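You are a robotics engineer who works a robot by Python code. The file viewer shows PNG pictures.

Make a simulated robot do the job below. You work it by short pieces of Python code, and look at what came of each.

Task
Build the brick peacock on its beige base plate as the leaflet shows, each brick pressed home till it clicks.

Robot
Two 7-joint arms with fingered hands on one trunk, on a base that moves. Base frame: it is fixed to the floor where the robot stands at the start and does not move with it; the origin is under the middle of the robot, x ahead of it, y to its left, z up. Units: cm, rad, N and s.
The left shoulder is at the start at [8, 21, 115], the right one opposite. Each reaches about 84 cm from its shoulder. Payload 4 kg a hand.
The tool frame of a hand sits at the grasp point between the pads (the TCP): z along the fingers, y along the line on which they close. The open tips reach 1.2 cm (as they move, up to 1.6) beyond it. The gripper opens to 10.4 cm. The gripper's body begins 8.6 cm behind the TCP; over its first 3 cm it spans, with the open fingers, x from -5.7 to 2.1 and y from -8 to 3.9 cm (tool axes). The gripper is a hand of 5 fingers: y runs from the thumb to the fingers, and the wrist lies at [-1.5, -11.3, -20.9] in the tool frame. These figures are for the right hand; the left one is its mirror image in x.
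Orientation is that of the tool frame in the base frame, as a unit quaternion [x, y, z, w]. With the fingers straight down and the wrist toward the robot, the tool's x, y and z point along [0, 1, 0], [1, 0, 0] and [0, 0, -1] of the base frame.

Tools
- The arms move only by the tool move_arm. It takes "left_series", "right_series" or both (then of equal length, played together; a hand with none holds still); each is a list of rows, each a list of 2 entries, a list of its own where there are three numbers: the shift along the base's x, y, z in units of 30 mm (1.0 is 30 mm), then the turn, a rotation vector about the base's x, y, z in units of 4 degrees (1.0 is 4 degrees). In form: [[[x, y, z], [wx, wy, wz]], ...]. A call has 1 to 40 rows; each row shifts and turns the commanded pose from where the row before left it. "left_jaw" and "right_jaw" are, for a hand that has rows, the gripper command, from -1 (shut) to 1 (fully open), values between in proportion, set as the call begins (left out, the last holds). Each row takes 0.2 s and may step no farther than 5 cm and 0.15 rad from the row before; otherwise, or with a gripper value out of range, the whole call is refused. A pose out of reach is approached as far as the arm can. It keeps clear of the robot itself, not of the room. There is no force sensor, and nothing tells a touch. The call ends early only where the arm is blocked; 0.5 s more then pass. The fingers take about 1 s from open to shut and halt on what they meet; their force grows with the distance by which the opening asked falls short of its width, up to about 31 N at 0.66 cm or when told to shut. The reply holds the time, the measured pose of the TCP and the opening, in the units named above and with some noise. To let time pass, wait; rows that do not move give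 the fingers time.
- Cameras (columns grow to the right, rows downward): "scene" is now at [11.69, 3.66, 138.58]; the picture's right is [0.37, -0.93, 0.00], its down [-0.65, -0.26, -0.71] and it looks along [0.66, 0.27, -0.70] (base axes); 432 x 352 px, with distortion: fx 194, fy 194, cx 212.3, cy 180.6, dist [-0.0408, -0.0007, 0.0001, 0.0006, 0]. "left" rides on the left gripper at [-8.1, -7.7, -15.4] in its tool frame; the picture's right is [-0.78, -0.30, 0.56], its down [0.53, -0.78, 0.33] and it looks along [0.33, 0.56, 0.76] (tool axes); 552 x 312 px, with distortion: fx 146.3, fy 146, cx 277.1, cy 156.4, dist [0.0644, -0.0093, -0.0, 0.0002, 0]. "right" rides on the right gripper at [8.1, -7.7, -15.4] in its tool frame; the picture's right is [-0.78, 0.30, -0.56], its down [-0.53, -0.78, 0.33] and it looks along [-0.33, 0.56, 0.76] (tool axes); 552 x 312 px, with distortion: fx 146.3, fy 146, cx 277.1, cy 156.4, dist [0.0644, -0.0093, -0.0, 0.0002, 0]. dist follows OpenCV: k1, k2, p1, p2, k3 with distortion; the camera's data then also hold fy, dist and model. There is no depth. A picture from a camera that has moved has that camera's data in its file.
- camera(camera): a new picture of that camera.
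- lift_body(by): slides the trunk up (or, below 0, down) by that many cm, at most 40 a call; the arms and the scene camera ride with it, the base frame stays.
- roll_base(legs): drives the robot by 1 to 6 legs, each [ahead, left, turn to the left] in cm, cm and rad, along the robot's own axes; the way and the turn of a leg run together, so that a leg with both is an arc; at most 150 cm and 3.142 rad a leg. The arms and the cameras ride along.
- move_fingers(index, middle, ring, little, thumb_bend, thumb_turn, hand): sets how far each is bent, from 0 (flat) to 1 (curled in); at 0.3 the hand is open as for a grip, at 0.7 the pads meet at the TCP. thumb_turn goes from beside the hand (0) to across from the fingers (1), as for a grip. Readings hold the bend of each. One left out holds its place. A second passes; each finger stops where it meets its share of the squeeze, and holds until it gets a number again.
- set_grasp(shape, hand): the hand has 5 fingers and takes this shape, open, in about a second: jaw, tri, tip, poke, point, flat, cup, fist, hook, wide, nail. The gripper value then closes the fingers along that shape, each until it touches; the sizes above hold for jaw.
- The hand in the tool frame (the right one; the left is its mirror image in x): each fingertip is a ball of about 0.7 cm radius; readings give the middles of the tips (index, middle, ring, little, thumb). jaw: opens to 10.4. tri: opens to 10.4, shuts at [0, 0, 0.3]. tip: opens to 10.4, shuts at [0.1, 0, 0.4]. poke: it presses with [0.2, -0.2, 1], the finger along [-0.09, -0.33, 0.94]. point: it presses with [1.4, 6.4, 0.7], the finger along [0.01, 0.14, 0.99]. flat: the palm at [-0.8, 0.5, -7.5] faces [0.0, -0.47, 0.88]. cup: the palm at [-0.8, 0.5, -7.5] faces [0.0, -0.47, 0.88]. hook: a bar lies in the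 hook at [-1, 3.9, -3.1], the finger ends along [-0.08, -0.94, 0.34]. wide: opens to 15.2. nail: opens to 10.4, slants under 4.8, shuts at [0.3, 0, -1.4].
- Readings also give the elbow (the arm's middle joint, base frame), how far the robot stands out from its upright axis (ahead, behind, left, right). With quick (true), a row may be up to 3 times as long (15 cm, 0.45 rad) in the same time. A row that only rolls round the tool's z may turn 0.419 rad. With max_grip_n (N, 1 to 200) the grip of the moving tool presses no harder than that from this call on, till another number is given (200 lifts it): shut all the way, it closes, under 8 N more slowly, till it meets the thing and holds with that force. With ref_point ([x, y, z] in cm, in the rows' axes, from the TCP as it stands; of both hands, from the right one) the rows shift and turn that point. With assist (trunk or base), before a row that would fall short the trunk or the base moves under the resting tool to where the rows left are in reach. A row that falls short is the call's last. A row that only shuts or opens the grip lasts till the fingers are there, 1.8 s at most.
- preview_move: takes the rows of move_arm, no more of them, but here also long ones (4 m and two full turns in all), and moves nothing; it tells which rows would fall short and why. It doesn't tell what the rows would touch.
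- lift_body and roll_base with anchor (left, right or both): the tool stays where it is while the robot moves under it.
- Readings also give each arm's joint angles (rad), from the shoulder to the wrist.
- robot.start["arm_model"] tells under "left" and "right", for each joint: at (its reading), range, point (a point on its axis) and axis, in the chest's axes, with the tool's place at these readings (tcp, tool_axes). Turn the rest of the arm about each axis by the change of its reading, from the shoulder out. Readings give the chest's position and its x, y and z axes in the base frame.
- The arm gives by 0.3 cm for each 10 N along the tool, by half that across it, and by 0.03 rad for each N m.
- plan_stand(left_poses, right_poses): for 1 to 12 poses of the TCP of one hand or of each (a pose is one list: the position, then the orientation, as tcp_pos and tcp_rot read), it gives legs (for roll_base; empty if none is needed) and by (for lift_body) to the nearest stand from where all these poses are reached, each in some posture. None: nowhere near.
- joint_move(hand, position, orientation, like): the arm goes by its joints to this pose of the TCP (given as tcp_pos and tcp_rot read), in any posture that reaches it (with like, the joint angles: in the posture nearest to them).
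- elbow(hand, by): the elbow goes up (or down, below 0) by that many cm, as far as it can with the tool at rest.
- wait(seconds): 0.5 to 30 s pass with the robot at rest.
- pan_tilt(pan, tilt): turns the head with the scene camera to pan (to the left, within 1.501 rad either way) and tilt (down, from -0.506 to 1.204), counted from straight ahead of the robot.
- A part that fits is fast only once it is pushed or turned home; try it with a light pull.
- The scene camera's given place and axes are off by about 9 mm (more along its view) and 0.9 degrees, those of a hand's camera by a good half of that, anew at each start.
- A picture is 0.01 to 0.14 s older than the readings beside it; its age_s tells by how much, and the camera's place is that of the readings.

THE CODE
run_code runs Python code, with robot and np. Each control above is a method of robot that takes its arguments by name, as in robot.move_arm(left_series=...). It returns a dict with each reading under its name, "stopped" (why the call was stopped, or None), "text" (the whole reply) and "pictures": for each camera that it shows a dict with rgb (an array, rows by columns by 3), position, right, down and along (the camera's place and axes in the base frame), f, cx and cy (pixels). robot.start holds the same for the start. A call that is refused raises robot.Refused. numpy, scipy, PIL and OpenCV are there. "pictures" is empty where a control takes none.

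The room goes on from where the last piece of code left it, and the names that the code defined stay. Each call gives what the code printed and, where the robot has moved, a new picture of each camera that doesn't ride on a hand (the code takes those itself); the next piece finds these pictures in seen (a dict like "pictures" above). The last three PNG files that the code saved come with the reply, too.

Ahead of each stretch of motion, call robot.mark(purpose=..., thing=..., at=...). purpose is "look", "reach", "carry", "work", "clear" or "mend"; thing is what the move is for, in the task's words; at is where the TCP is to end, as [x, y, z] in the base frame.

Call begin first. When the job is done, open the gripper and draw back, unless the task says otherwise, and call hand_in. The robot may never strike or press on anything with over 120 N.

Request:
begin()

```text
The code runs in /workdir/runs/start0.
time: 0.0
left_tcp_pos: [35.17, 36.13, 106.11]
left_tcp_rot: [0.707, 0.707, -0.002, 0.0]
left_gripper_width: 10.37
left_shape: jaw
left_bend: [0.3, 0.3, 0.3, 0.3, 0.3, 0.97]
left_fingertips: [[-0.61, 5.82, 0.31], [1.03, 5.92, 0.39], [2.8, 5.99, 0.02], [4.32, 5.71, -1.92], [0.01, -5.95, 0.17]]
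left_joint angles: [-1.745, -1.162, 2.546, 2.126, 1.319, -2.005, 0.318]
left_elbow: [11.64, 47.75, 101.48]
right_tcp_pos: [42.07, 8.15, 110.04]
right_tcp_rot: [0.707, 0.707, -0.001, 0.0]
right_gripper_width: 10.35
right_shape: jaw
right_bend: [0.3, 0.3, 0.3, 0.3, 0.3, 0.97]
right_fingertips: [[0.56, 5.79, 0.32], [-1.07, 5.91, 0.41], [-2.81, 5.86, 0.04], [-4.25, 5.7, -1.87], [-0.06, -5.89, 0.24]]
right_joint angles: [-1.201, 1.26, 0.407, 1.6, -1.063, -2.012, 0.103]
right_elbow: [17.48, 5.37, 104.24]
trunk travel left (down, up): [-52.5, 31.5]
robot x, y, heading: [-0.09, 0.12, -0.003]
stands out: [49.7, 27.0, 54.7, 29.1]
chest position: [0.18, 0.27, 114.99]
chest axes: [[1.0, 0.0, -0.0018], [0.0, 1.0, -0.002], [0.0018, 0.002, 1.0]]
head pan, tilt: [0.382, 0.773]
at 0 s; pictures: scene
```

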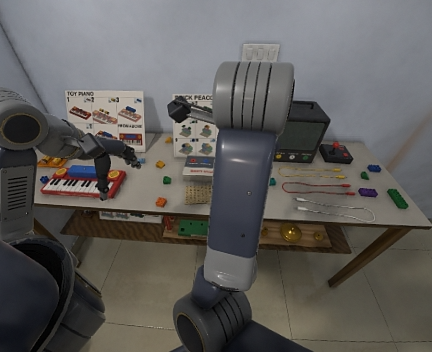

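```python
from PIL import Image
import cv2, json
def save(p,name,s=3):
    im=Image.fromarray(p['rgb']); im=im.resize((im.width*s,im.height*s),Image.LANCZOS); im.save(name)
print(robot.start.keys())
P={}
for c in ['scene','left','right']:
    r=robot.camera(camera=c); P[c]=r['pictures'][c]; save(P[c],c+'.png')
    print({k:v for k,v in P[c].items() if k!='rgb'})
print(robot.start['arm_model'])
```

```text
dict_keys(['stopped', 'text', 'time', 'left_tcp_pos', 'left_tcp_rot', 'left_gripper_width', 'left_shape', 'left_bend', 'left_fingertips', 'left_joint angles', 'left_elbow', 'right_tcp_pos', 'right_tcp_rot', 'right_gripper_width', 'right_shape', 'right_bend', 'right_fingertips', 'right_joint angles', 'right_elbow', 'trunk travel left (down, up)', 'robot x, y, heading', 'stands out', 'chest position', 'chest axes', 'head pan, tilt', 'pictures', 'arm_model'])
{'position': array([ 11.69,   3.66, 138.58]), 'right': array([ 0.3723, -0.9281,  0.0012]), 'down': array([-0.6496, -0.2615, -0.7139]), 'along': array([ 0.6629,  0.265 , -0.7003]), 'f': 194.0, 'cx': 212.3, 'cy': 180.6, 'fy': 194.0, 'dist': array([-0.0408, -0.0007,  0.0001,  0.0006,  0.    ]), 'model': 'radial', 'age_s': 0.025}
{'position': array([ 27.62,  28.06, 121.57]), 'right': array([-0.2955, -0.7771, -0.5557]), 'down': array([-0.7774,  0.5337, -0.3329]), 'along': array([ 0.5553,  0.3336, -0.7618]), 'f': 146.3, 'cx': 277.1, 'cy': 156.4, 'fy': 146.0, 'dist': array([ 0.0644, -0.0093, -0.    ,  0.0002,  0.    ]), 'model': 'radial', 'age_s': 0.039}
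{'position': array([ 34.29,  16.24, 125.72]), 'right': array([ 0.2967, -0.7759,  0.5568]), 'down': array([-0.7783, -0.5343, -0.3297]), 'along': array([ 0.5533, -0.3356, -0.7624]), 'f': 146.3, 'cx': 277.1, 'cy': 156.4, 'fy': 146.0, 'dist': array([ 0.0644, -0.0093, -0.    ,  0.0002,  0.    ]), 'model': 'radial', 'age_s': 0.054}
{'left': {'at': [-1.74585, -1.16204, 2.54644, 2.12616, 1.31895, -2.00608, 0.31765], 'range': [[-1.8675, 1.8675], [-1.15192, 2.16421], [-2.56563, 2.56563], [0.03491, 2.56563], [-2.86234, 2.86234], [-2.00713, 2.00713], [-3.00197, 3.00197]], 'point': [[7.79, 20.76, 7.06], [7.8, 20.77, 0.06], [9.24, 28.91, -3.49], [11.4, 47.45, -13.32], [14.63, 42.94, -5.24], [23.44, 37.11, 12.21], [27.67, 37.13, 6.63]], 'axis': [[-0.0018, -0.002, 1.0], [-0.9847, 0.1741, -0.0014], [-0.1604, -0.9044, 0.3955], [0.7775, -0.3626, -0.5138], [-0.4321, 0.2856, -0.8554], [-0.2488, -0.9495, -0.1914], [-0.6039, -0.0024, 0.7971]], 'slides': [False, False, False, False, False, False, False], 'tcp': [34.84, 35.67, -8.69], 'tool_axes': [[-0.0001, 1.0, 0.0029], [1.0, 0.0001, 0.0026], [0.0026, 0.0029, -1.0]]}, 'right': {'at': [-1.20026, 1.261, 0.40719, 1.59959, -1.06291, -2.01254, 0.1028], 'range': [[-1.8675, 1.8675], [-1.15192, 2.16421], [-2.56563, 2.56563], [0.03491, 2.56563], [-2.86234, 2.86234], [-2.00713, 2.00713], [-3.00197, 3.00197]], 'point': [[7.79, -21.24, 6.98], [7.8, -21.23, -0.02], [10.91, -13.23, -2.74], [17.22, 5.19, -10.85], [20.91, 4.27, -1.81], [30.27, 6.11, 16.23], [34.5, 6.13, 10.65]], 'axis': [[0.0018, 0.002, -1.0], [0.9321, -0.3621, 0.0009], [0.3454, 0.8883, -0.3026], [0.8129, -0.4443, -0.3766], [0.4588, 0.0902, 0.884], [0.0818, -0.9949, 0.059], [0.6037, 0.0023, -0.7972]], 'slides': [False, False, False, False, False, False, False], 'tcp': [41.67, 7.68, -4.66], 'tool_axes':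 [[0.0, 1.0, 0.003], [1.0, 0.0, 0.0024], [0.0024, 0.003, -1.0]]}}
at 0 s; pictures: scene.png, left.png, right.png
```

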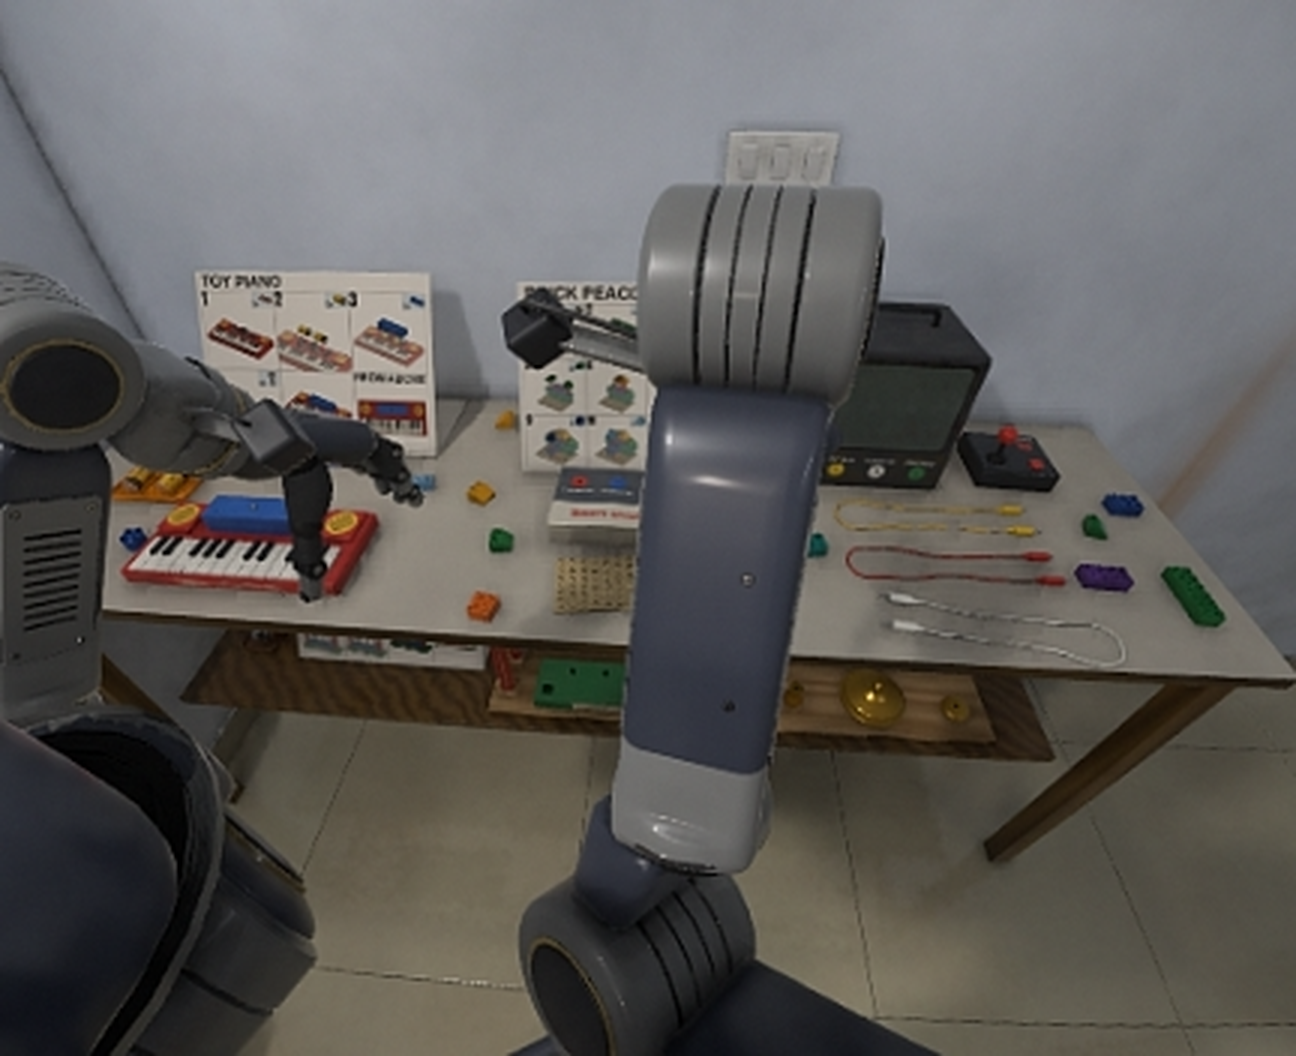

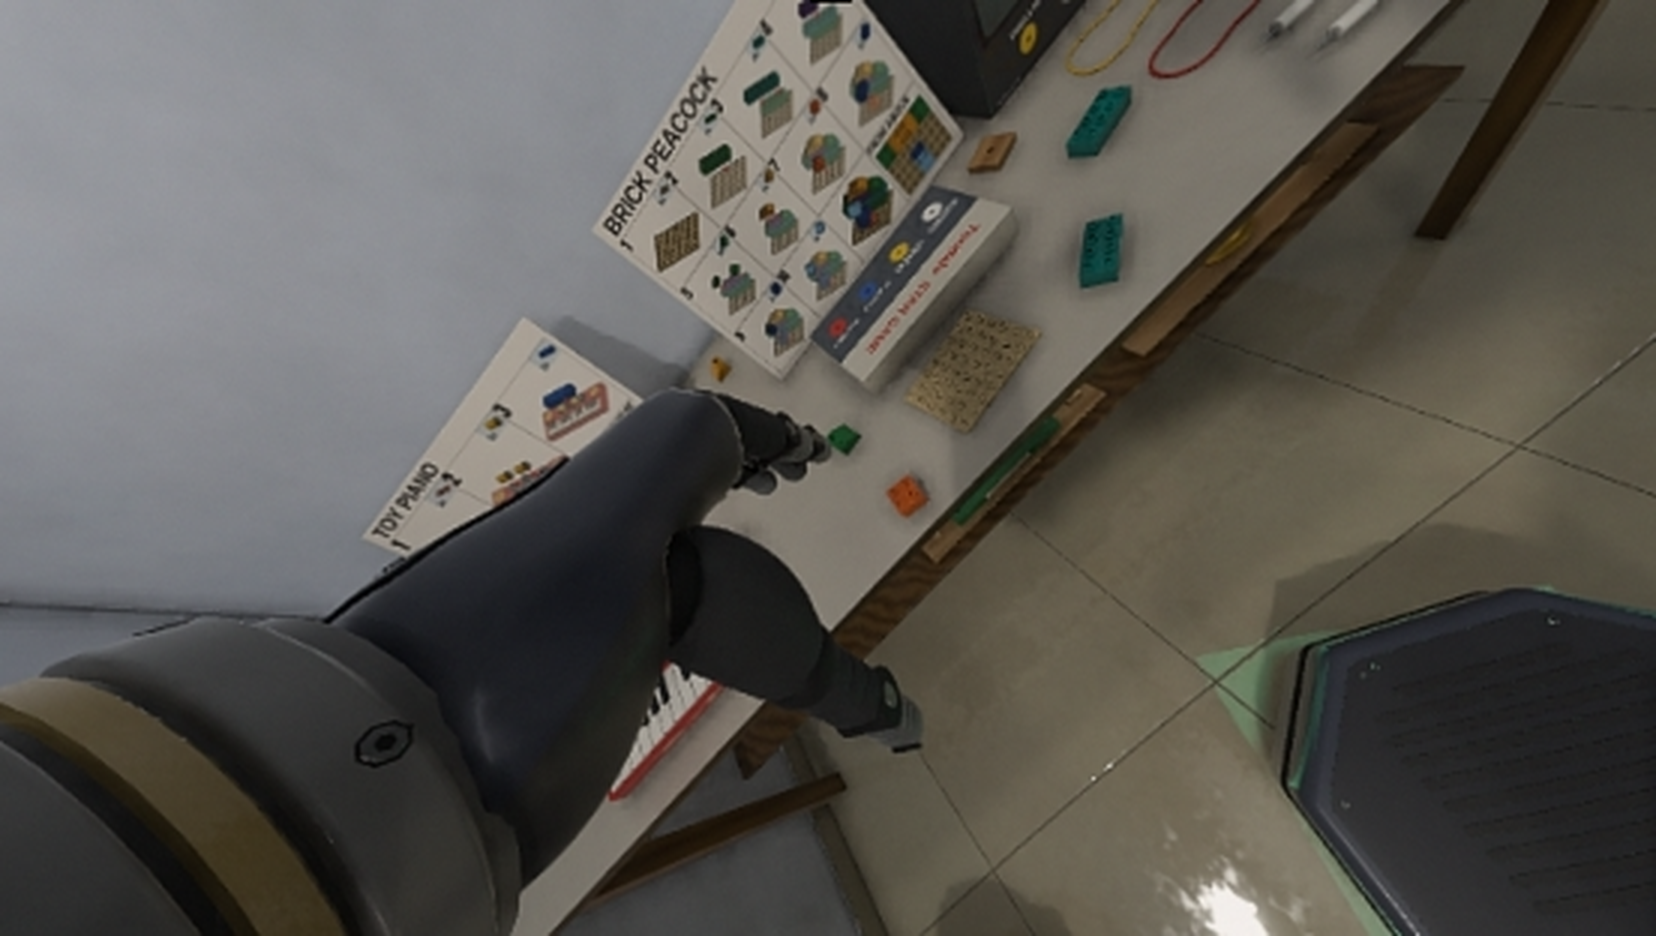

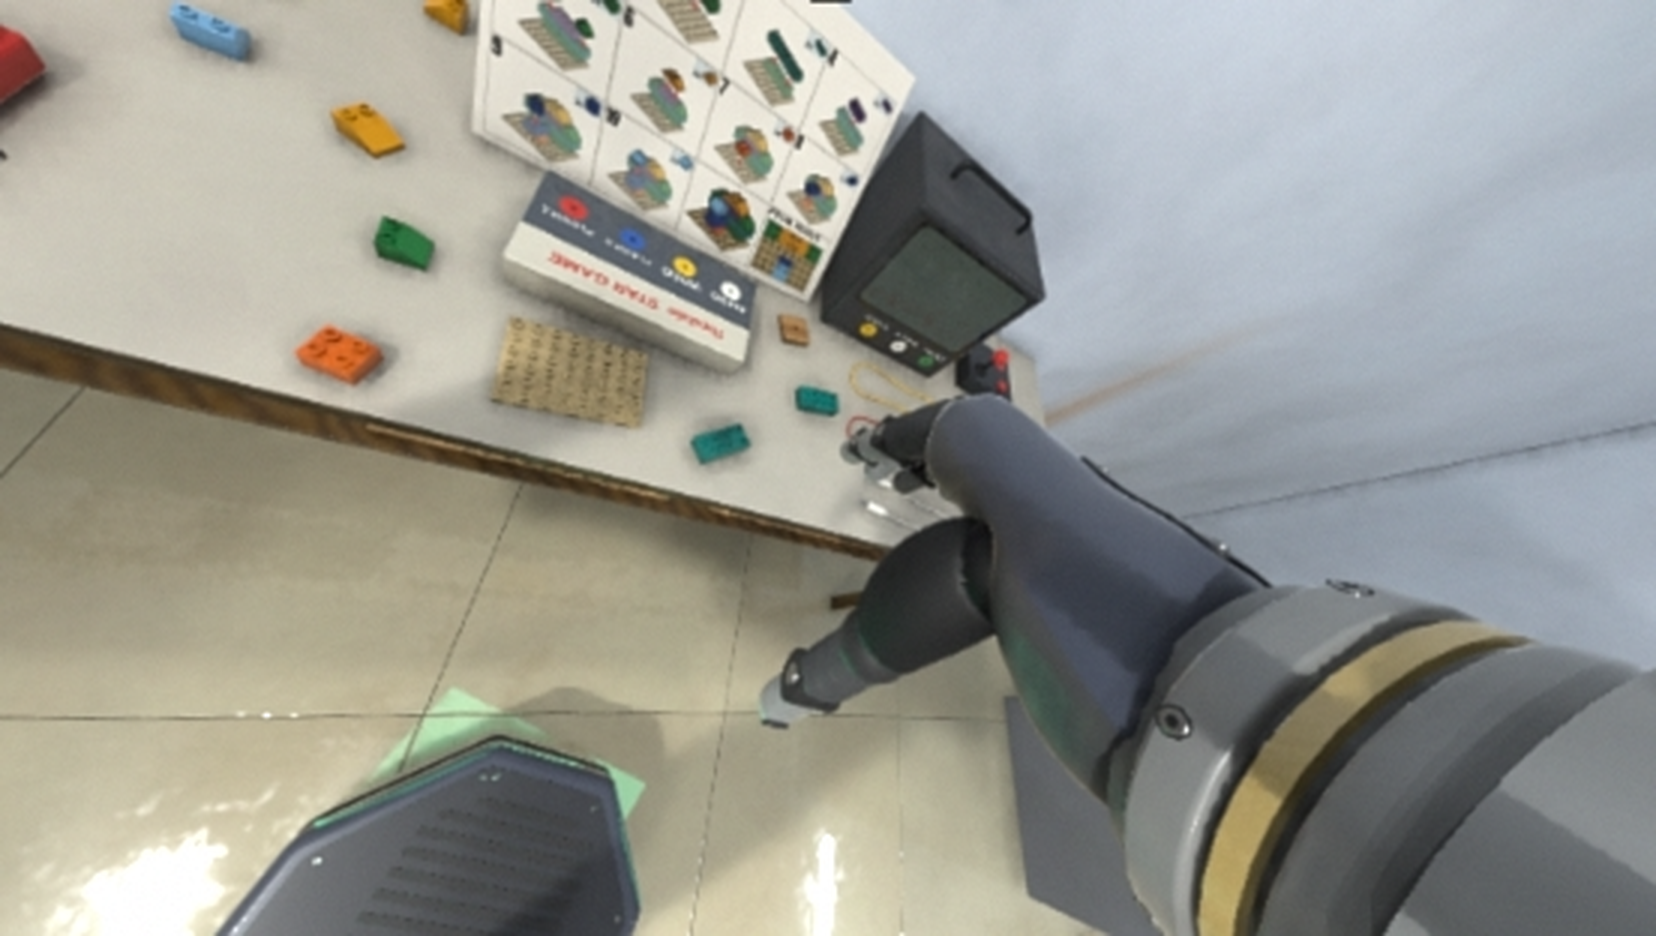

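```python
from scipy.spatial.transform import Rotation as Rot
def Kd(p):
    return np.array([[p['f'],0,p['cx']],[0,p.get('fy',p['f']),p['cy']],[0,0,1.]]), np.array(p['dist'],float)
def Rc(p):
    M=np.array([p['right'],p['down'],p['along']],float).T
    u,s,vt=np.linalg.svd(M); return u@vt
def ray(p,uv):
    K,d=Kd(p); uv=np.array(uv,float).reshape(-1,1,2)
    n=cv2.undistortPointsIter(uv,K,d,None,None,(3,100,1e-9)).reshape(-1,2)
    v=np.c_[n,np.ones(len(n))]@Rc(p).T
    return v/np.linalg.norm(v,axis=1,keepdims=True)
def onz(p,uv,z):
    v=ray(p,uv); o=np.array(p['position']); t=(z-o[2])/v[:,2]
    return o+v*t[:,None]
def proj(p,X):
    X=np.array(X,float).reshape(-1,3); c=(X-np.array(p['position']))@Rc(p)
    K,d=Kd(p); x=c[:,0]/c[:,2]; y=c[:,1]/c[:,2]; r2=x*x+y*y
    k=1+d[0]*r2+d[1]*r2*r2+d[4]*r2**3
    xd=x*k+2*d[2]*x*y+d[3]*(r2+2*x*x); yd=y*k+d[2]*(r2+2*y*y)+2*d[3]*x*y
    return np.c_[K[0,0]*xd+K[0,2],K[1,1]*yd+K[1,2]]
def tri(obs):
    A=np.zeros((3,3));b=np.zeros(3)
    for p,uv in obs:
        v=ray(p,uv)[0];M=np.eye(3)-np.outer(v,v);A+=M;b+=M@np.array(p['position'])
    X=np.linalg.solve(A,b)
    return X,[np.round(proj(p,X)[0]-uv,1) for p,uv in obs]
def avg(c,n=8):
    ps=[robot.camera(camera=c)['pictures'][c] for i in range(n)]
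    p=dict(ps[-1]); p['rgbf']=np.mean([q['rgb'].astype(float) for q in ps],0); p['rgb']=np.clip(p['rgbf']+.5,0,255).astype(np.uint8)
    for k in ['position','right','down','along']: p[k]=np.mean([q[k] for q in ps],0)
    p['all']=ps
    return p
def crop(p,box,name,s=8,gain=1):
    x0,y0,x1,y1=box
    a=p.get('rgbf',p['rgb'].astype(float))[y0:y1,x0:x1]*gain
    a=cv2.resize(a,None,fx=s,fy=s,interpolation=cv2.INTER_CUBIC)
    Image.fromarray(np.clip(a,0,255).astype(np.uint8)).save(name)
P0={c:avg(c) for c in ['scene','left','right']}
f=lambda x,y:((x+.5)/3-.5,(y+.5)/3-.5)
for nm,s,l,r in [('orange',(483,604),(908,495),(338,350)),('green',(501,540),(844,438),(404,242)),('plateFL',(553,613),(968,432),(491,401)),('plateBL',(558,558),(905,399),(512,318)),('leafBL',(522,472),(781,378),(474,131))]:
    print(nm,tri([(P0['scene'],f(*s)),(P0['left'],f(*l)),(P0['right'],f(*r))]))
print([np.abs(q['rgb'].astype(float)-P0['left']['rgbf']).mean() for q in P0['left']['all']])
print([q['position'] for q in P0['left']['all']])
crop(P0['left'],(190,0,350,150),'a.png',8,1.5)
crop(P0['right'],(150,0,310,150),'b.png',8,1.1)
```

```text
orange (array([49.47486131, 39.26640282, 80.14930466]), [array([ 2.8, -0.3]), array([-1. ,  0.3]), array([-5.8,  0.1])])
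green (array([60.76965405, 43.29004337, 80.22129429]), [array([ 2.8, -0.4]), array([-0.3,  0.4]), array([-5.6, -1.2])])
plateFL (array([51.92757409, 30.35761764, 79.94852043]), [array([ 2.7, -0.8]), array([0.1, 0.5]), array([-4.8, -0.4])])
plateBL (array([60.22027523, 34.09768651, 80.34330151]), [array([ 2.1, -0.1]), array([ 0.2, -0.1]), array([-4.3, -1.3])])
leafBL (array([75.29994266, 47.84656233, 81.32696029]), [array([ 2.8, -1.1]), array([0.7, 0.6]), array([-6.1, -2.5])])
[np.float64(0.6561534687383872), np.float64(0.7465522130094141), np.float64(3.6859779995819397), np.float64(7.426827610166605), np.float64(4.512344630636071), np.float64(2.9738690600613156), np.float64(3.3385036831877866), np.float64(1.1455882552180106)]
[array([ 27.62,  28.06, 121.57]), array([ 27.62,  28.06, 121.57]), array([ 27.62,  28.06, 121.57]), array([ 27.62,  28.06, 121.57]), array([ 27.62,  28.06, 121.57]), array([ 27.62,  28.06, 121.57]), array([ 27.62,  28.06, 121.57]), array([ 27.62,  28.06, 121.57])]
at 0 s; pictures: a.png, b.png
```

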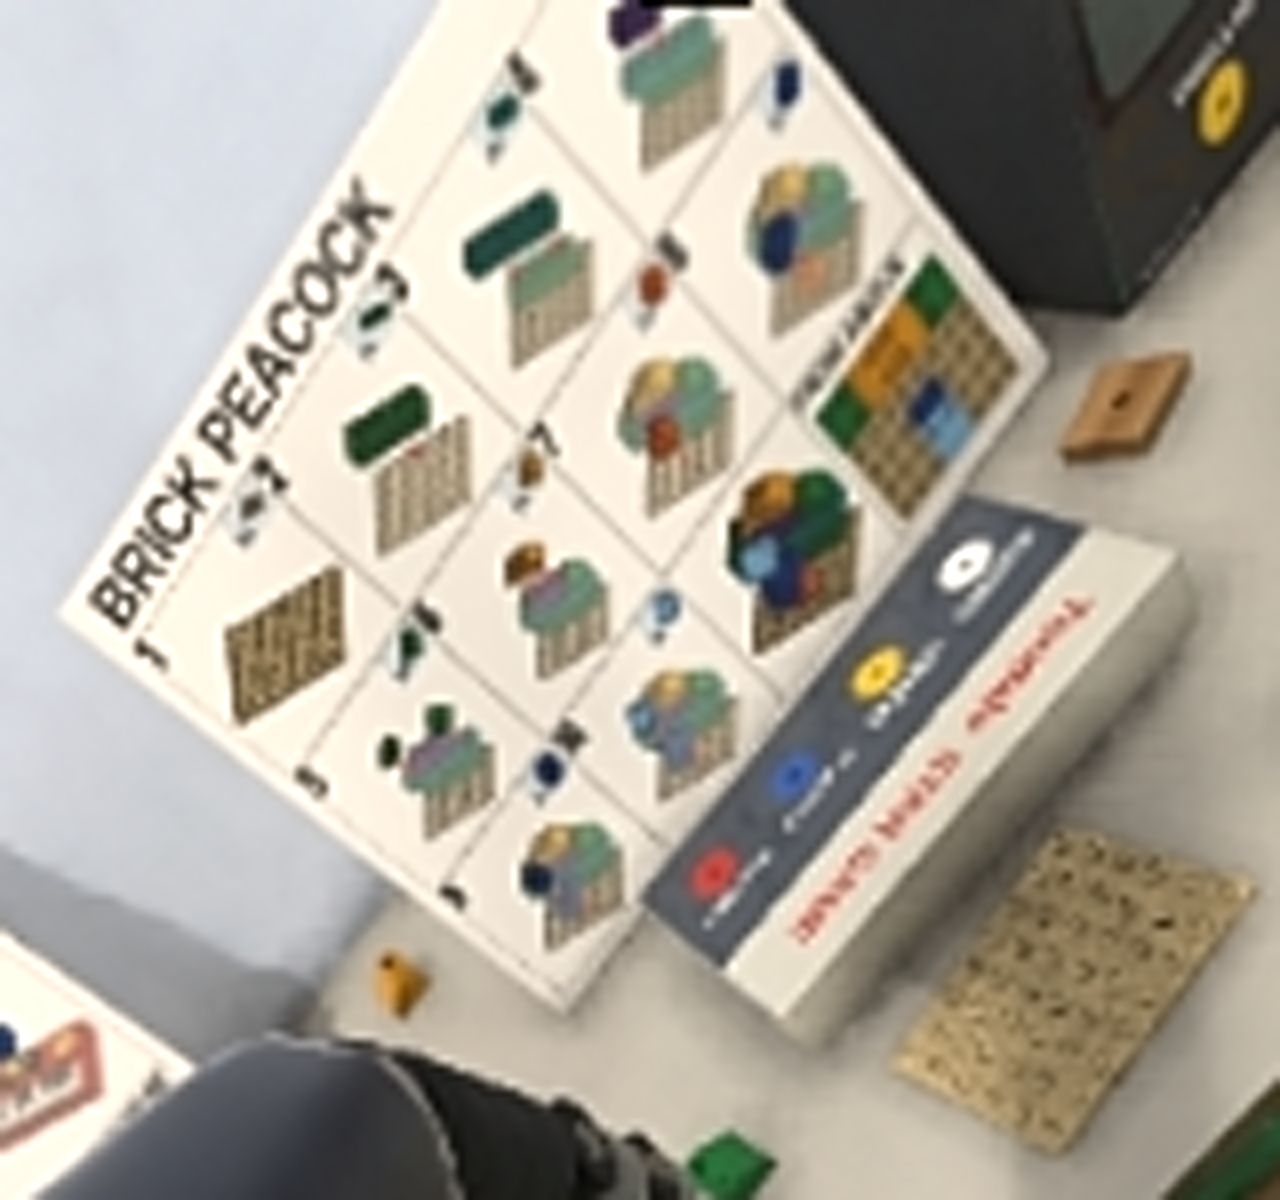

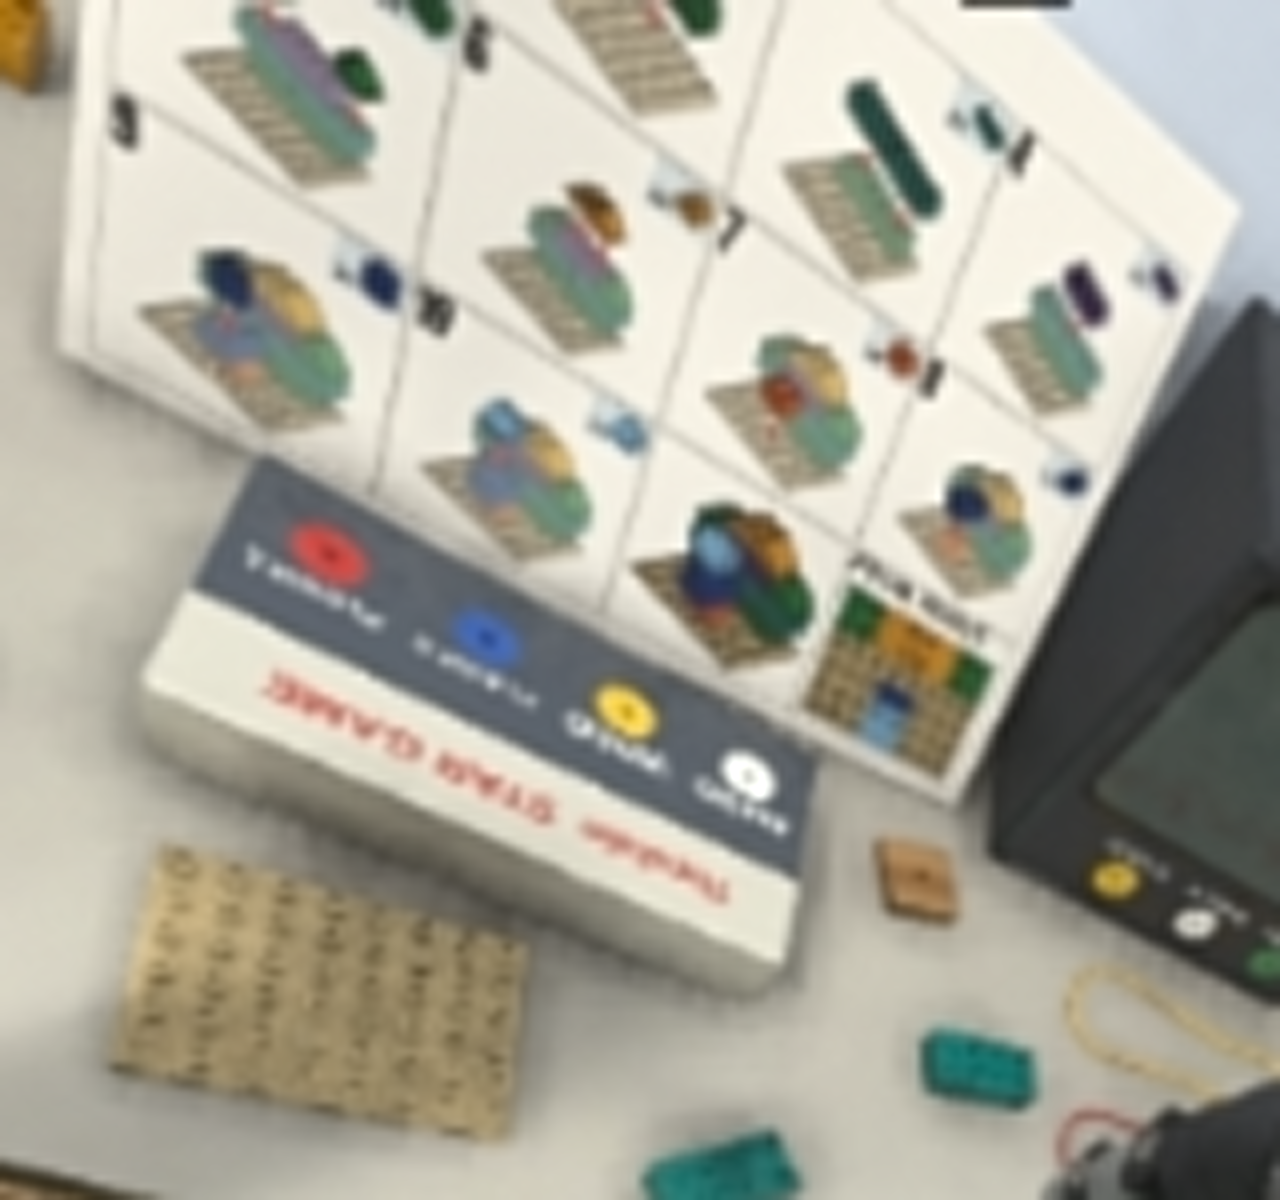

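```python
def ortho(p,x0,x1,y0,y1,z,s=8,yaw=0,org=(0,0),gain=1):
    # image: up = +x', left = +y'
    xs=x1-(np.arange(int((x1-x0)*s))+.5)/s; ys=y1-(np.arange(int((y1-y0)*s))+.5)/s
    X,Y=np.meshgrid(xs,ys,indexing='ij'); c,sn=np.cos(yaw),np.sin(yaw)
    W=np.stack([org[0]+c*X-sn*Y,org[1]+sn*X+c*Y,np.full_like(X,z)],-1).reshape(-1,3)
    uv=proj(p,W); cc=(W-np.array(p['position']))@Rc(p)
    bad=(cc[:,2]<=0)|((cc[:,0]**2+cc[:,1]**2)/cc[:,2]**2>5.5); uv[bad]=-100
    uv=uv.reshape(X.shape+(2,)).astype(np.float32)
    a=cv2.remap(p.get('rgbf',p['rgb']).astype(np.float32),uv[...,0],uv[...,1],cv2.INTER_CUBIC)
    return np.clip(a*gain,0,255).astype(np.uint8)
def grid(a,x0,x1,y0,y1,s,step=10):
    a=a.copy()
    for x in np.arange(np.ceil(x0/step)*step,x1,step):
        r=int((x1-x)*s); cv2.line(a,(0,r),(12,r),(255,0,0),1); cv2.putText(a,'%g'%x,(14,r+4),0,.45,(255,0,0),1)
        for y in np.arange(np.ceil(y0/step)*step,y1,step):
            cv2.circle(a,(int((y1-y)*s),r),1,(255,0,255),-1)
    for y in np.arange(np.ceil(y0/step)*step,y1,step):
        c=int((y1-y)*s); cv2.line(a,(c,0),(c,12),(255,0,0),1); cv2.putText(a,'%g'%y,(c-10,26),0,.45,(255,0,0),1)
    return a
a=grid(ortho(P0['scene'],0,130,-60,120,79.3,8,gain=1.3),0,130,-60,120,8)
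Image.fromarray(a).save('a.png')
print(onz(P0['scene'],[f(110,613),f(620,637),f(800,656),f(1292,675),f(1085,428)],79.3))
```

```text
[[ 28.92440512  86.74156478  79.3       ]
 [ 51.36774688  21.91082476  79.3       ]
 [ 56.89654393   0.43540651  79.3       ]
 [ 76.3893205  -58.10647898  79.3       ]
 [127.99664983 -40.5880461   79.3       ]]
at 0 s; pictures: a.png
```

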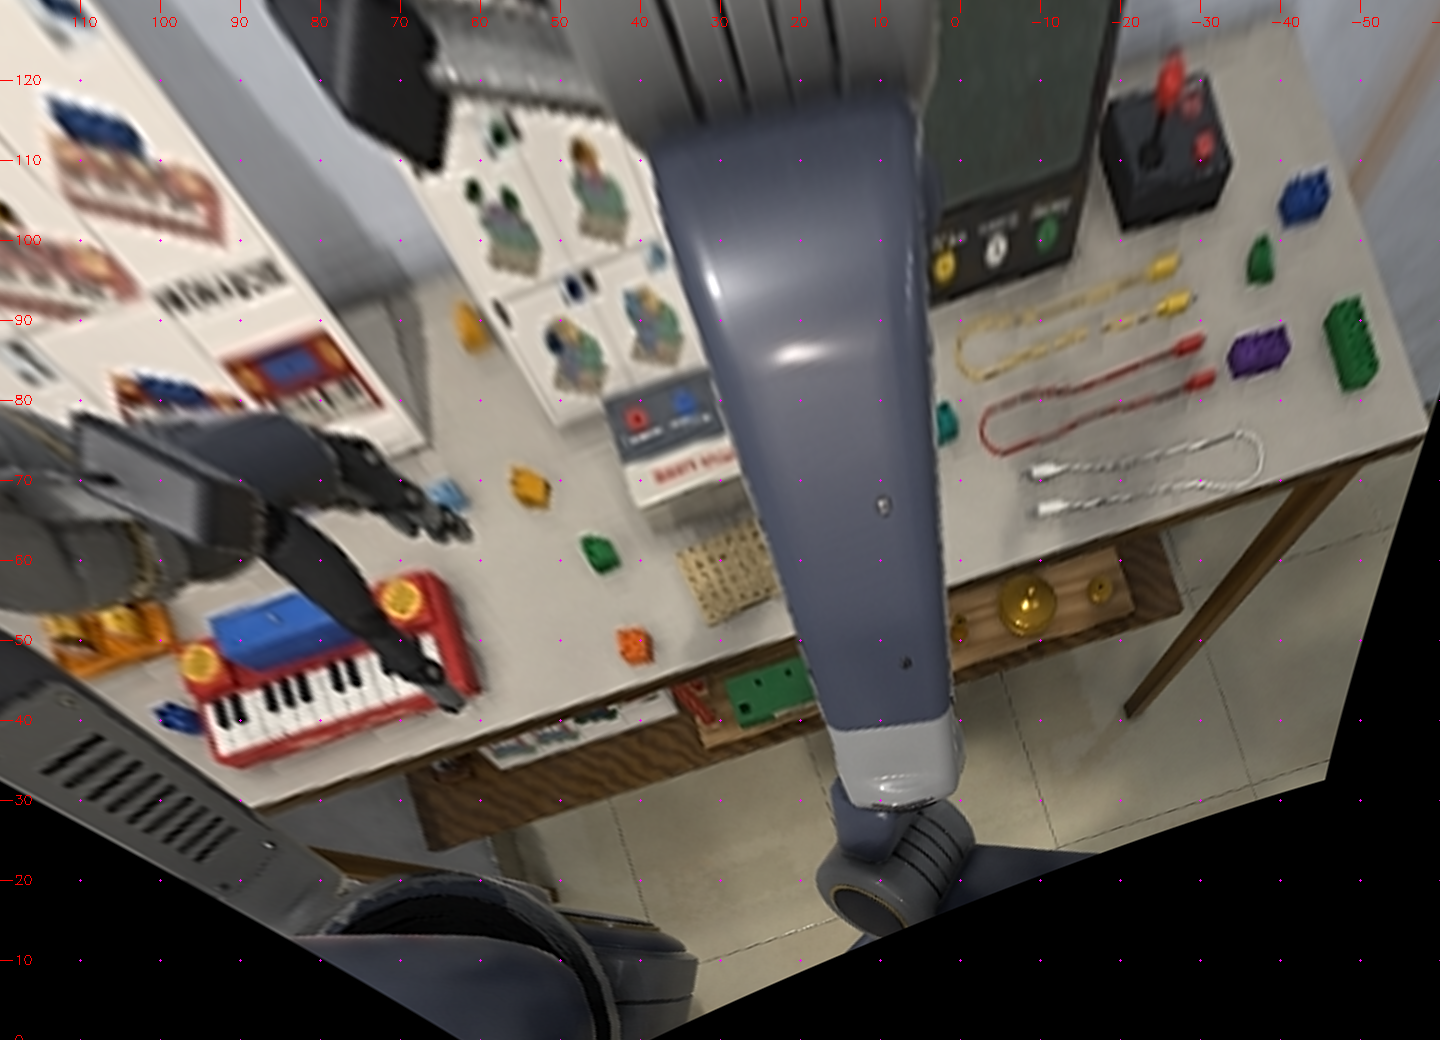

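```python
from scipy.optimize import least_squares
np.set_printoptions(precision=2,suppress=True,linewidth=160)
YT=0.317
def T2B(u,v,z=None):
    c,s=np.cos(YT),np.sin(YT); r=[c*u-s*v,s*u+c*v]
    return np.array(r if z is None else r+[z])
def B2T(X):
    X=np.array(X,float); c,s=np.cos(YT),np.sin(YT); Y=X.copy(); Y[...,0]=c*X[...,0]+s*X[...,1]; Y[...,1]=-s*X[...,0]+c*X[...,1]; return Y
RD=Rot.from_matrix(np.array([[0,1,0],[1,0,0],[0,0,-1.]]).T)
def down(yaw,pitch=0,roll=0):
    # yaw: heading of tool y (thumb->fingers). pitch>0: fingers swing forward. roll about heading axis
    return Rot.from_euler('z',yaw)*Rot.from_euler('y',-pitch)*Rot.from_euler('x',roll)*RD
AM=robot.start['arm_model']
def fk(h,q,full=False):
    m=AM[h]; R=np.eye(3); t=np.zeros(3); pts=[]
    for i in range(7):
        a=np.array(m['axis'][i]);a=a/np.linalg.norm(a);p=np.array(m['point'][i])
        pts.append(R@p+t)
        Ri=Rot.from_rotvec(a*(q[i]-m['at'][i])).as_matrix()
        t=t+R@(p-Ri@p); R=R@Ri
    out=(R@np.array(m['tcp'])+t, R@np.array(m['tool_axes']).T)
    return out+(np.array(pts),) if full else out
def ik(h,pos,rot,stand,q0=None,tries=6):
    # stand: x,y,heading,chest z
    Rz=Rot.from_euler('z',stand[2]).as_matrix(); p=Rz.T@(np.array(pos)-[stand[0],stand[1],stand[3]]); Rt=Rz.T@rot.as_matrix()
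    rg=np.array(AM[h]['range']); mid=rg.mean(1); best=None; rs=np.random.RandomState(0)
    def res(q):
        a,b=fk(h,q); return np.r_[a-p,20*Rot.from_matrix(b@Rt.T).as_rotvec(),0.15*((q-mid)/(rg[:,1]-mid))**3]
    for k in range(tries):
        s=np.clip(q0 if (q0 is not None and k==0) else (np.array(AM[h]['at']) if k==0 else mid+(rs.rand(7)-.5)*(rg[:,1]-rg[:,0])*.7),rg[:,0]+.01,rg[:,1]-.01)
        r=least_squares(res,s,bounds=(rg[:,0],rg[:,1]),max_nfev=60)
        if best is None or r.cost<best.cost: best=r
    return best.x,np.linalg.norm(best.fun[:6])
S=dict(robot.start)
def upd(r):
    for k,v in r.items():
        if k not in('pictures',): S[k]=v
    if r.get('stopped'): print('STOPPED',r['stopped'])
    return r
def pose(h): return np.array(S[h+'_tcp_pos'],float),Rot.from_quat(S[h+'_tcp_rot'])
def ypr(R):
    e=(R*RD.inv()).as_euler('ZYX'); return np.array([e[0],-e[1],e[2]])
def show(hs=('left','right')):
    for h in hs:
        p,R=pose(h); print(h,'B',p,'T',B2T(p),'ypr',np.round(ypr(R),3).tolist(),'w',S[h+'_gripper_width'],'q',np.array(S[h+'_joint angles']),'elbT',B2T(S[h+'_elbow']))
    print('t',S['time'],'base',S['robot x, y, heading'],'chest',S['chest position'],'out',S['stands out'])
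def path(p0,R0,wps,n=None,vmax=4.0,wmax=0.12,rnd=4.0):
    # smooth rows through waypoints (corners rounded), eased at both ends
    Ps=[np.array(p0,float)]+[np.array(w[0],float) for w in wps]; Rs=[R0]+[w[1] for w in wps]
    dp=[];dq=[]
    for i in range(len(wps)):
        rv=(Rs[i+1]*Rs[i].inv()).as_rotvec(); L=max(np.linalg.norm(Ps[i+1]-Ps[i])/vmax,np.linalg.norm(rv)/wmax,1e-3); m=max(2,int(L*20))
        for k in range(m):
            dp.append(Ps[i]+(Ps[i+1]-Ps[i])*k/m); dq.append((Rot.from_rotvec(rv*k/m)*Rs[i]).as_quat())
    dp.append(Ps[-1]);dq.append(Rs[-1].as_quat()); dp=np.array(dp);dq=np.array(dq)
    for i in range(1,len(dq)):
        if dq[i]@dq[i-1]<0:dq[i]*=-1
    w=int(rnd/vmax*20)
    if len(wps)>1 and w>0:
        A=np.c_[dp,dq];B=A.copy()
        for i in range(len(A)):
            k=min(w,i,len(A)-1-i);B[i]=A[i-k:i+k+1].mean(0)
        dp,dq=B[:,:3],B[:,3:]
    Rq=Rot.from_quat(dq)
    seg=np.maximum(np.linalg.norm(np.diff(dp,axis=0),axis=1)/vmax,(Rq[1:]*Rq[:-1].inv()).magnitude()/wmax)+1e-9
    s=np.r_[0,np.cumsum(seg)]; L=s[-1]
    nn=int(np.ceil(L+1.5)) if L>1 else max(1,int(np.ceil(L*2)))
    if n is None: n=nn
    v=np.minimum(np.minimum(np.arange(n)+1,n-np.arange(n))/2.3,1); t=np.r_[0,np.cumsum(v)]/v.sum()*L
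    pp=np.array([np.interp(t,s,dp[:,k]) for k in range(3)]).T; qq=Rot.from_quat(np.array([np.interp(t,s,dq[:,k]) for k in range(4)]).T)
    return [[((pp[i+1]-pp[i])/3).round(5).tolist(),((qq[i+1]*qq[i].inv()).as_rotvec()/np.radians(4)).round(5).tolist()] for i in range(n)]
def mkrows(left=None,right=None,**k):
    W={h:w for h,w in(('left',left),('right',right)) if w}
    n=max(len(path(*pose(h),w,**k)) for h,w in W.items())
    return {h+'_series':path(*pose(h),w,n=n,**k) for h,w in W.items()}
def prev(left=None,right=None,**k):
    r=robot.preview_move(**mkrows(left,right,**k)); print(r['text'][:900]); return r
def go(left=None,right=None,lj=None,rj=None,extra={},**k):
    a=mkrows(left,right,**k)
    if lj is not None:a['left_jaw']=lj
    if rj is not None:a['right_jaw']=rj
    r=upd(robot.move_arm(**a,**extra)); return r
for su,sv in [(26,-20),(30,-15),(30,-25)]:
    st=list(T2B(su,sv))+[YT,115]
    print(su,sv)
    for nm,h,u,v,yaw in [('g26','right',67.4,-73.7,-1.57),('pur','right',70,-62,0),('blue','right',86,-73.6,0),('plate','right',68,7,0.08),('plateL','left',68,7,0.08),('gs','left',72,24,0)]:
        q,e=ik(h,T2B(u,v,81),down(YT+yaw),st,tries=3); print('  ',nm,q,round(e,2))
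prev(right=[(np.array([38,-30,106]),down(-0.4))])
```

```text
26 -20
   g26 [-0.2   0.87  1.29  1.53 -1.11 -1.16  0.44] 0.0
   pur [ 0.26  0.38  0.58  1.73  0.27 -1.61 -0.79] 0.0
   blue [ 0.58  0.98  0.33  0.73  0.2  -1.23 -0.85] 0.0
   plate [-1.07  0.89 -0.07  0.86 -0.5  -1.42  1.04] 0.0
   plateL [-0.11  0.03  0.41  2.07  0.12 -1.47 -0.19] 0.0
   gs [ 0.35  0.47  0.53  1.61  0.25 -1.58 -0.82] 0.0
30 -15
   g26 [-0.04  0.89  1.32  1.53 -1.02 -1.11  0.25] 0.0
   pur [ 0.48  0.41  0.55  1.69  0.33 -1.69 -0.94] 0.0
   blue [ 0.79  0.99  0.07  0.69  0.43 -1.25 -0.89] 0.0
   plate [-1.14  0.68  0.    1.22 -0.55 -1.55  0.97] 0.0
   plateL [-0.63 -0.2   0.65  2.22  0.06 -1.42  0.12] 0.0
   gs [-0.05  0.35  0.91  1.85  0.22 -1.64 -0.83] 0.01
30 -25
   g26 [-0.44  0.75  1.4   1.77 -1.04 -1.24  0.44] 0.0
   pur [-0.06  0.2   0.83  1.96  0.3  -1.62 -0.71] 0.0
   blue [ 0.58  0.74  0.15  1.13  0.31 -1.36 -0.71] 0.0
   plate [-0.97  1.11 -0.85  0.63  0.1  -1.43  1.4 ] 0.0
   plateL [-1.03 -0.34  1.39  2.12  0.44 -1.39 -0.09] 0.0
   gs [ 0.59  0.48  0.44  1.56  0.34 -1.65 -0.93] 0.0
every row is in reach
right fingertips at the last pose, as now bent (base frame): [[43.5, -31.9, 105.9], [42.9, -33.5, 105.8], [42.2, -35.1, 106.2], [41.5, -36.4, 108.1], [32.5, -27.9, 106.0]]
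at 0 s; pictures: scene
```

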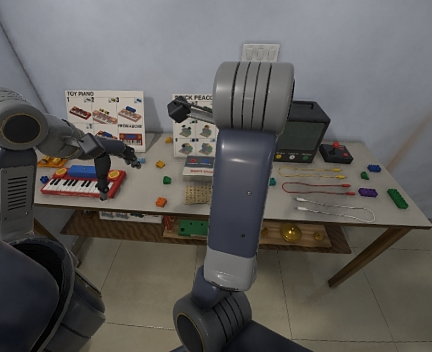

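```python
robot.mark(purpose='reach',thing='green 2x6 brick',at=[42,-33,104])
go(right=[(np.array([42,-33,104]),down(-0.5))]); show()
P1={c:avg(c,4) for c in ['scene','right']}
save(P1['scene'],'scene.png'); save(P1['right'],'right.png')
```

```text
left B [ 35.15  36.13 106.13] T [ 44.66  23.37 106.13] ypr [-0.0, -0.003, -0.003] w 10.37 q [-1.74 -1.16  2.55  2.12  1.32 -2.    0.31] elbT [ 25.76  41.75 101.53]
right B [ 41.77 -33.28 104.19] T [ 29.31 -44.64 104.19] ypr [-0.496, -0.002, 0.004] w 10.38 q [-0.64  1.54  1.09  2.1  -1.26 -1.61 -0.88] elbT [ 28.99 -11.17 113.  ]
t 3.6 base [-0.09, 0.12, -0.003] chest [0.19, 0.11, 115.13] out [48.4, 27.0, 54.6, 40.7]
at 4 s; pictures: scene, scene.png, right.png
```

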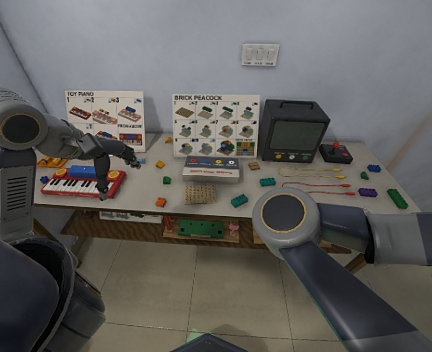

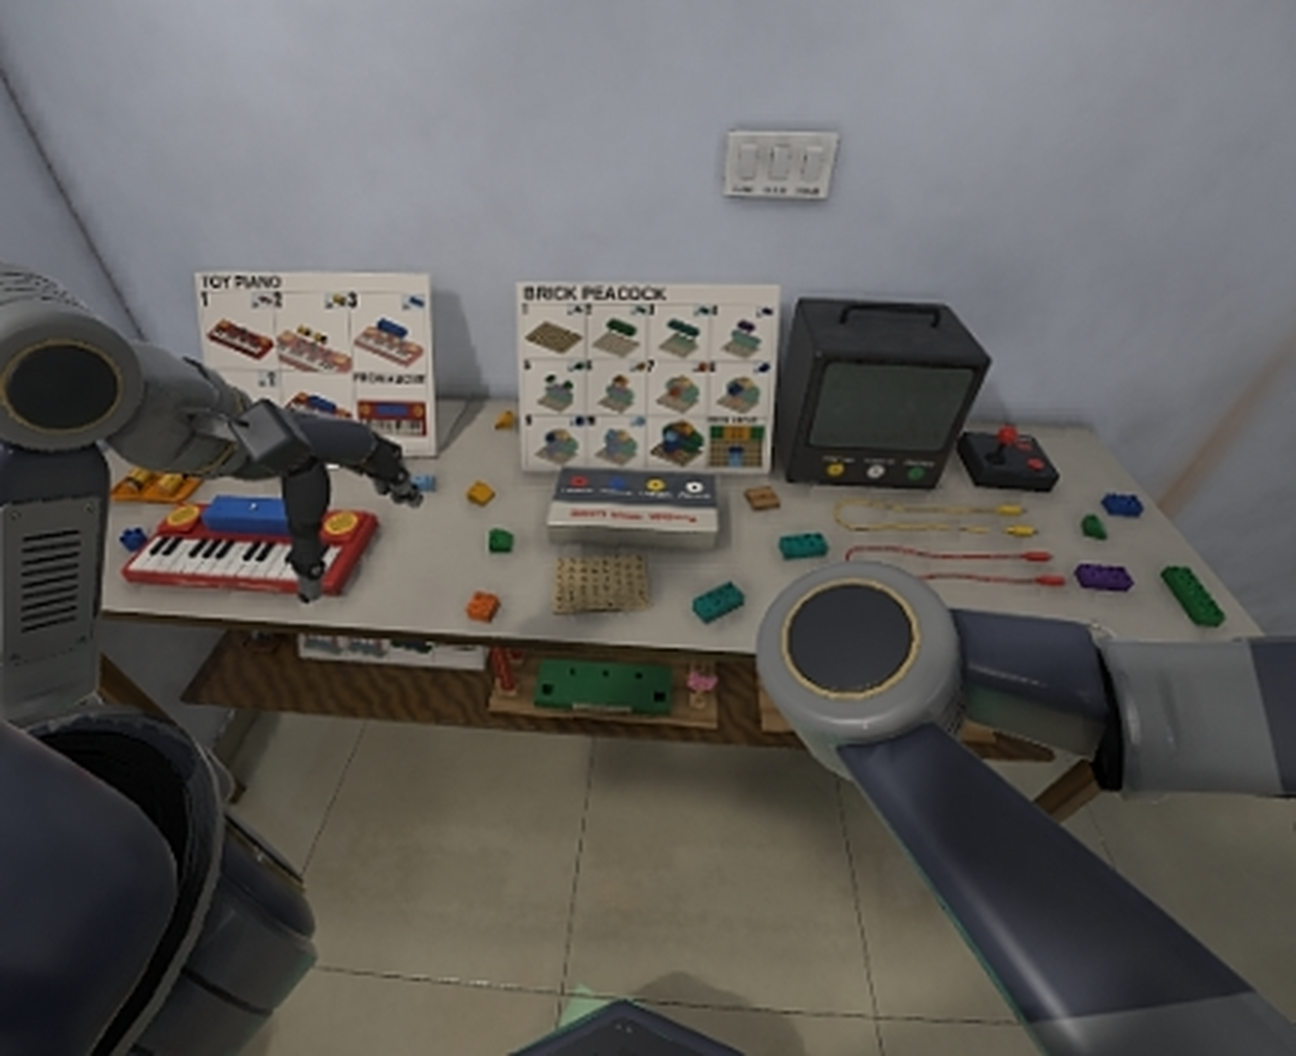

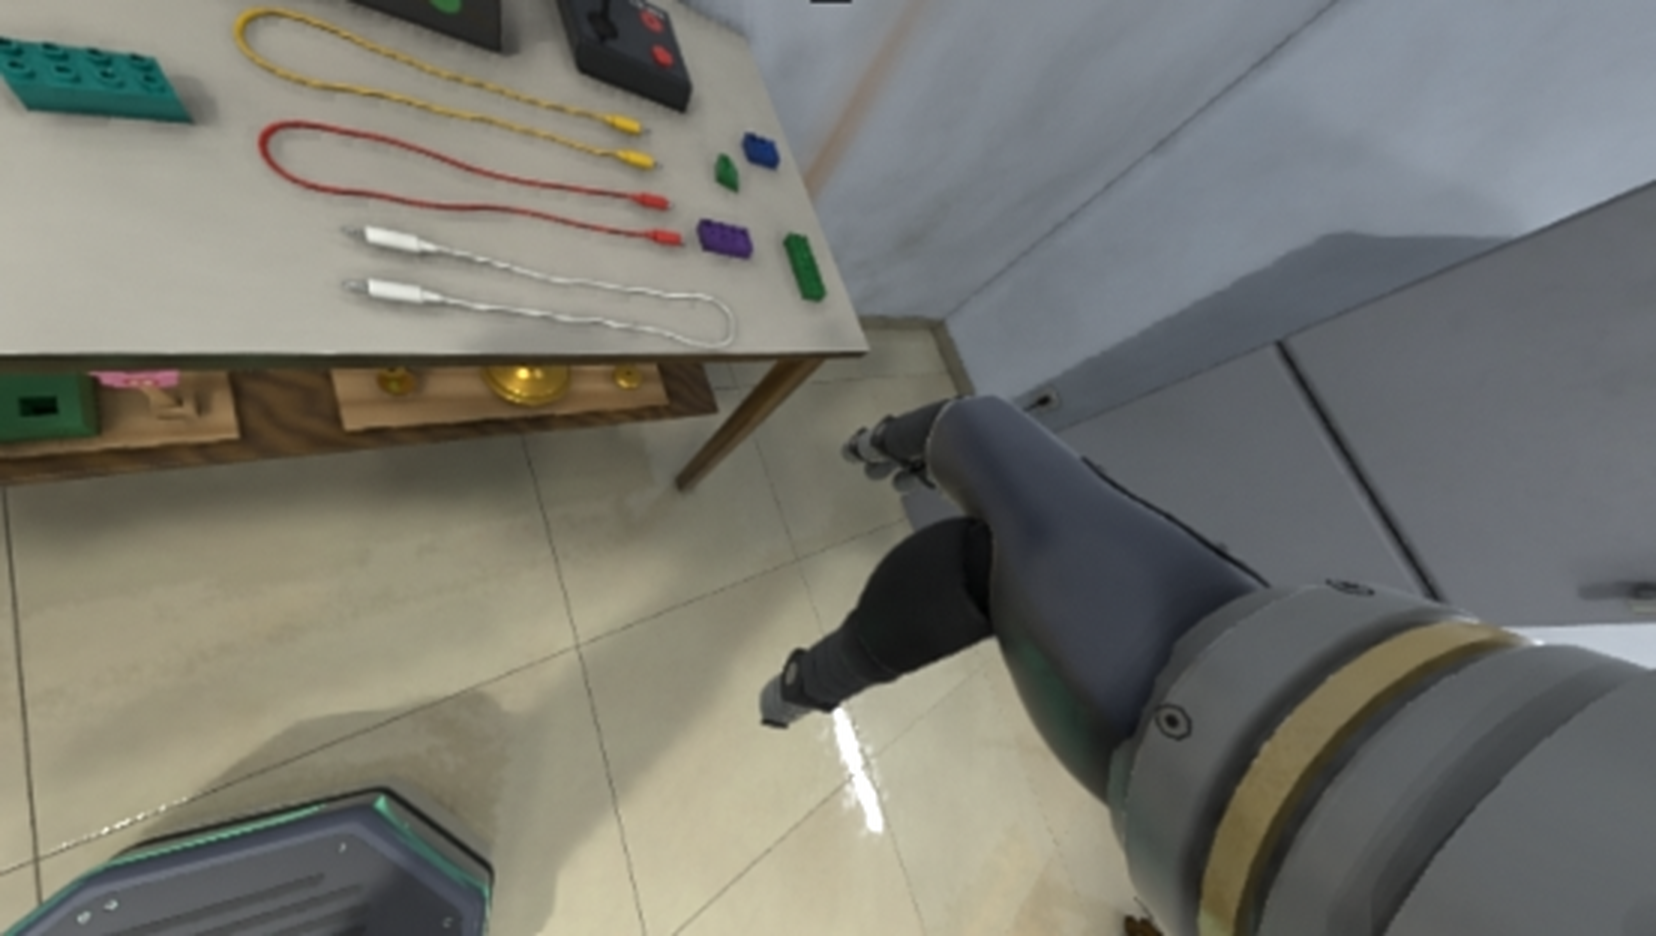

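```python
def tt(nm,obs):
    X,e=tri(obs); print(nm,'T',B2T(X),e); return X
sc=P1['scene'];rr=P1['right'];l0=P0['left'];r0=P0['right']
tt('shelfR',[(sc,f(1053,760)),(rr,f(718,412))])
tt('tableR',[(P0['scene'],f(1293,676)),(rr,f(867,350))])
tt('basefront',[(sc,f(622,1000)),(rr,f(383,789)),(r0,f(497,737))])
tt('leafTL',[(sc,f(516,283)),(l0,f(592,231))])
tt('leafTR',[(sc,f(780,286)),(r0,f(915,78))])
tt('leafBL',[(sc,f(522,472)),(l0,f(781,378))])
tt('leafBR',[(sc,f(770,475)),(l0,f(963,133)),(r0,f(808,301))])
tt('pianoleafTR',[(sc,f(430,274)),(l0,f(525,317))])
tt('tvTL',[(sc,f(816,362)),(r0,f(924,205))])
tt('consFL',[(sc,f(548,524)),(l0,f(863,381)),(r0,f(503,255))])
tt('consBL',[(sc,f(563,467)),(l0,f(811,335)),(r0,f(549,172))])
tt('g26',[(sc,f(1193,596)),(rr,f(805,267))])
tt('pur',[(sc,f(1104,577)),(rr,f(725,239))])
tt('gs',[(sc,f(1094,527)),(rr,f(727,172))])
tt('blue',[(sc,f(1122,504)),(rr,f(761,151))])
tt('teal1',[(sc,f(718,602)),(l0,f(1101,251)),(r0,f(720,442))])
tt('teal2',[(sc,f(803,545)),(l0,f(1099,121)),(r0,f(817,400))])
tt('yel',[(sc,f(505,420)),(l0,f(719,367))])
```

```text
shelfR T [ 72.88 -88.48  16.87] [array([1. , 1.2]), array([-0.7, -0.9])]
tableR T [ 52.66 -78.1   80.97] [array([4.1, 1.2]), array([-2.5, -1.1])]
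basefront T [ 23.48  -2.9  -18.58] [array([10.6, 13.9]), array([-31.6,   1.5]), array([ 5.9, -0.5])]
leafTL T [ 96.84  22.77 106.88] [array([0.3, 0.4]), array([-0.7, -0.1])]
leafTR T [ 94.34 -14.59 108.18] [array([0.1, 0.7]), array([ 0.4, -1.3])]
leafBL T [80.91 21.56 85.55] [array([-0., -1.]), array([1. , 0.8])]
leafBR T [ 87.21 -16.89  82.24] [array([ 0.9, -1.3]), array([ 1.3, -0. ]), array([-1.7, -0.2])]
pianoleafTR T [ 99.41  36.24 106.98] [array([0.7, 0.7]), array([-1.3,  0.1])]
tvTL T [ 80.95 -18.05 104.77] [array([ 0. , -1.5]), array([-1. ,  1.9])]
consFL T [71.87 15.31 83.35] [array([ 2.2, -0.6]), array([0.3, 0.4]), array([-4.3, -1.1])]
consBL T [82.73 14.72 85.02] [array([ 2.1, -0.3]), array([ 0.7, -0. ]), array([-4.6, -2.6])]
g26 T [ 80.03 -91.36  64.74] [array([0.1, 0.8]), array([-0. , -0.8])]
pur T [ 78.13 -71.42  70.42] [array([-0. ,  0.7]), array([ 0. , -0.9])]
gs T [ 93.25 -78.31  68.4 ] [array([ 0. , -0.1]), array([-0. ,  0.1])]
blue T [103.31 -90.23  66.13] [array([ 0.1, -0.2]), array([-0.1,  0.3])]
teal1 T [60.8  -7.89 81.46] [array([ 1.2, -0.9]), array([0.2, 0. ]), array([-1.7,  0.4])]
teal2 T [ 70.93 -19.71  82.38] [array([ 0.7, -0.7]), array([ 0.5, -0.3]), array([-1.1,  0.1])]
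yel T [92.   26.54 87.05] [array([-0.1, -0.4]), array([0.4, 0.2])]
at 4 s; pictures: none, as the robot has not moved
```

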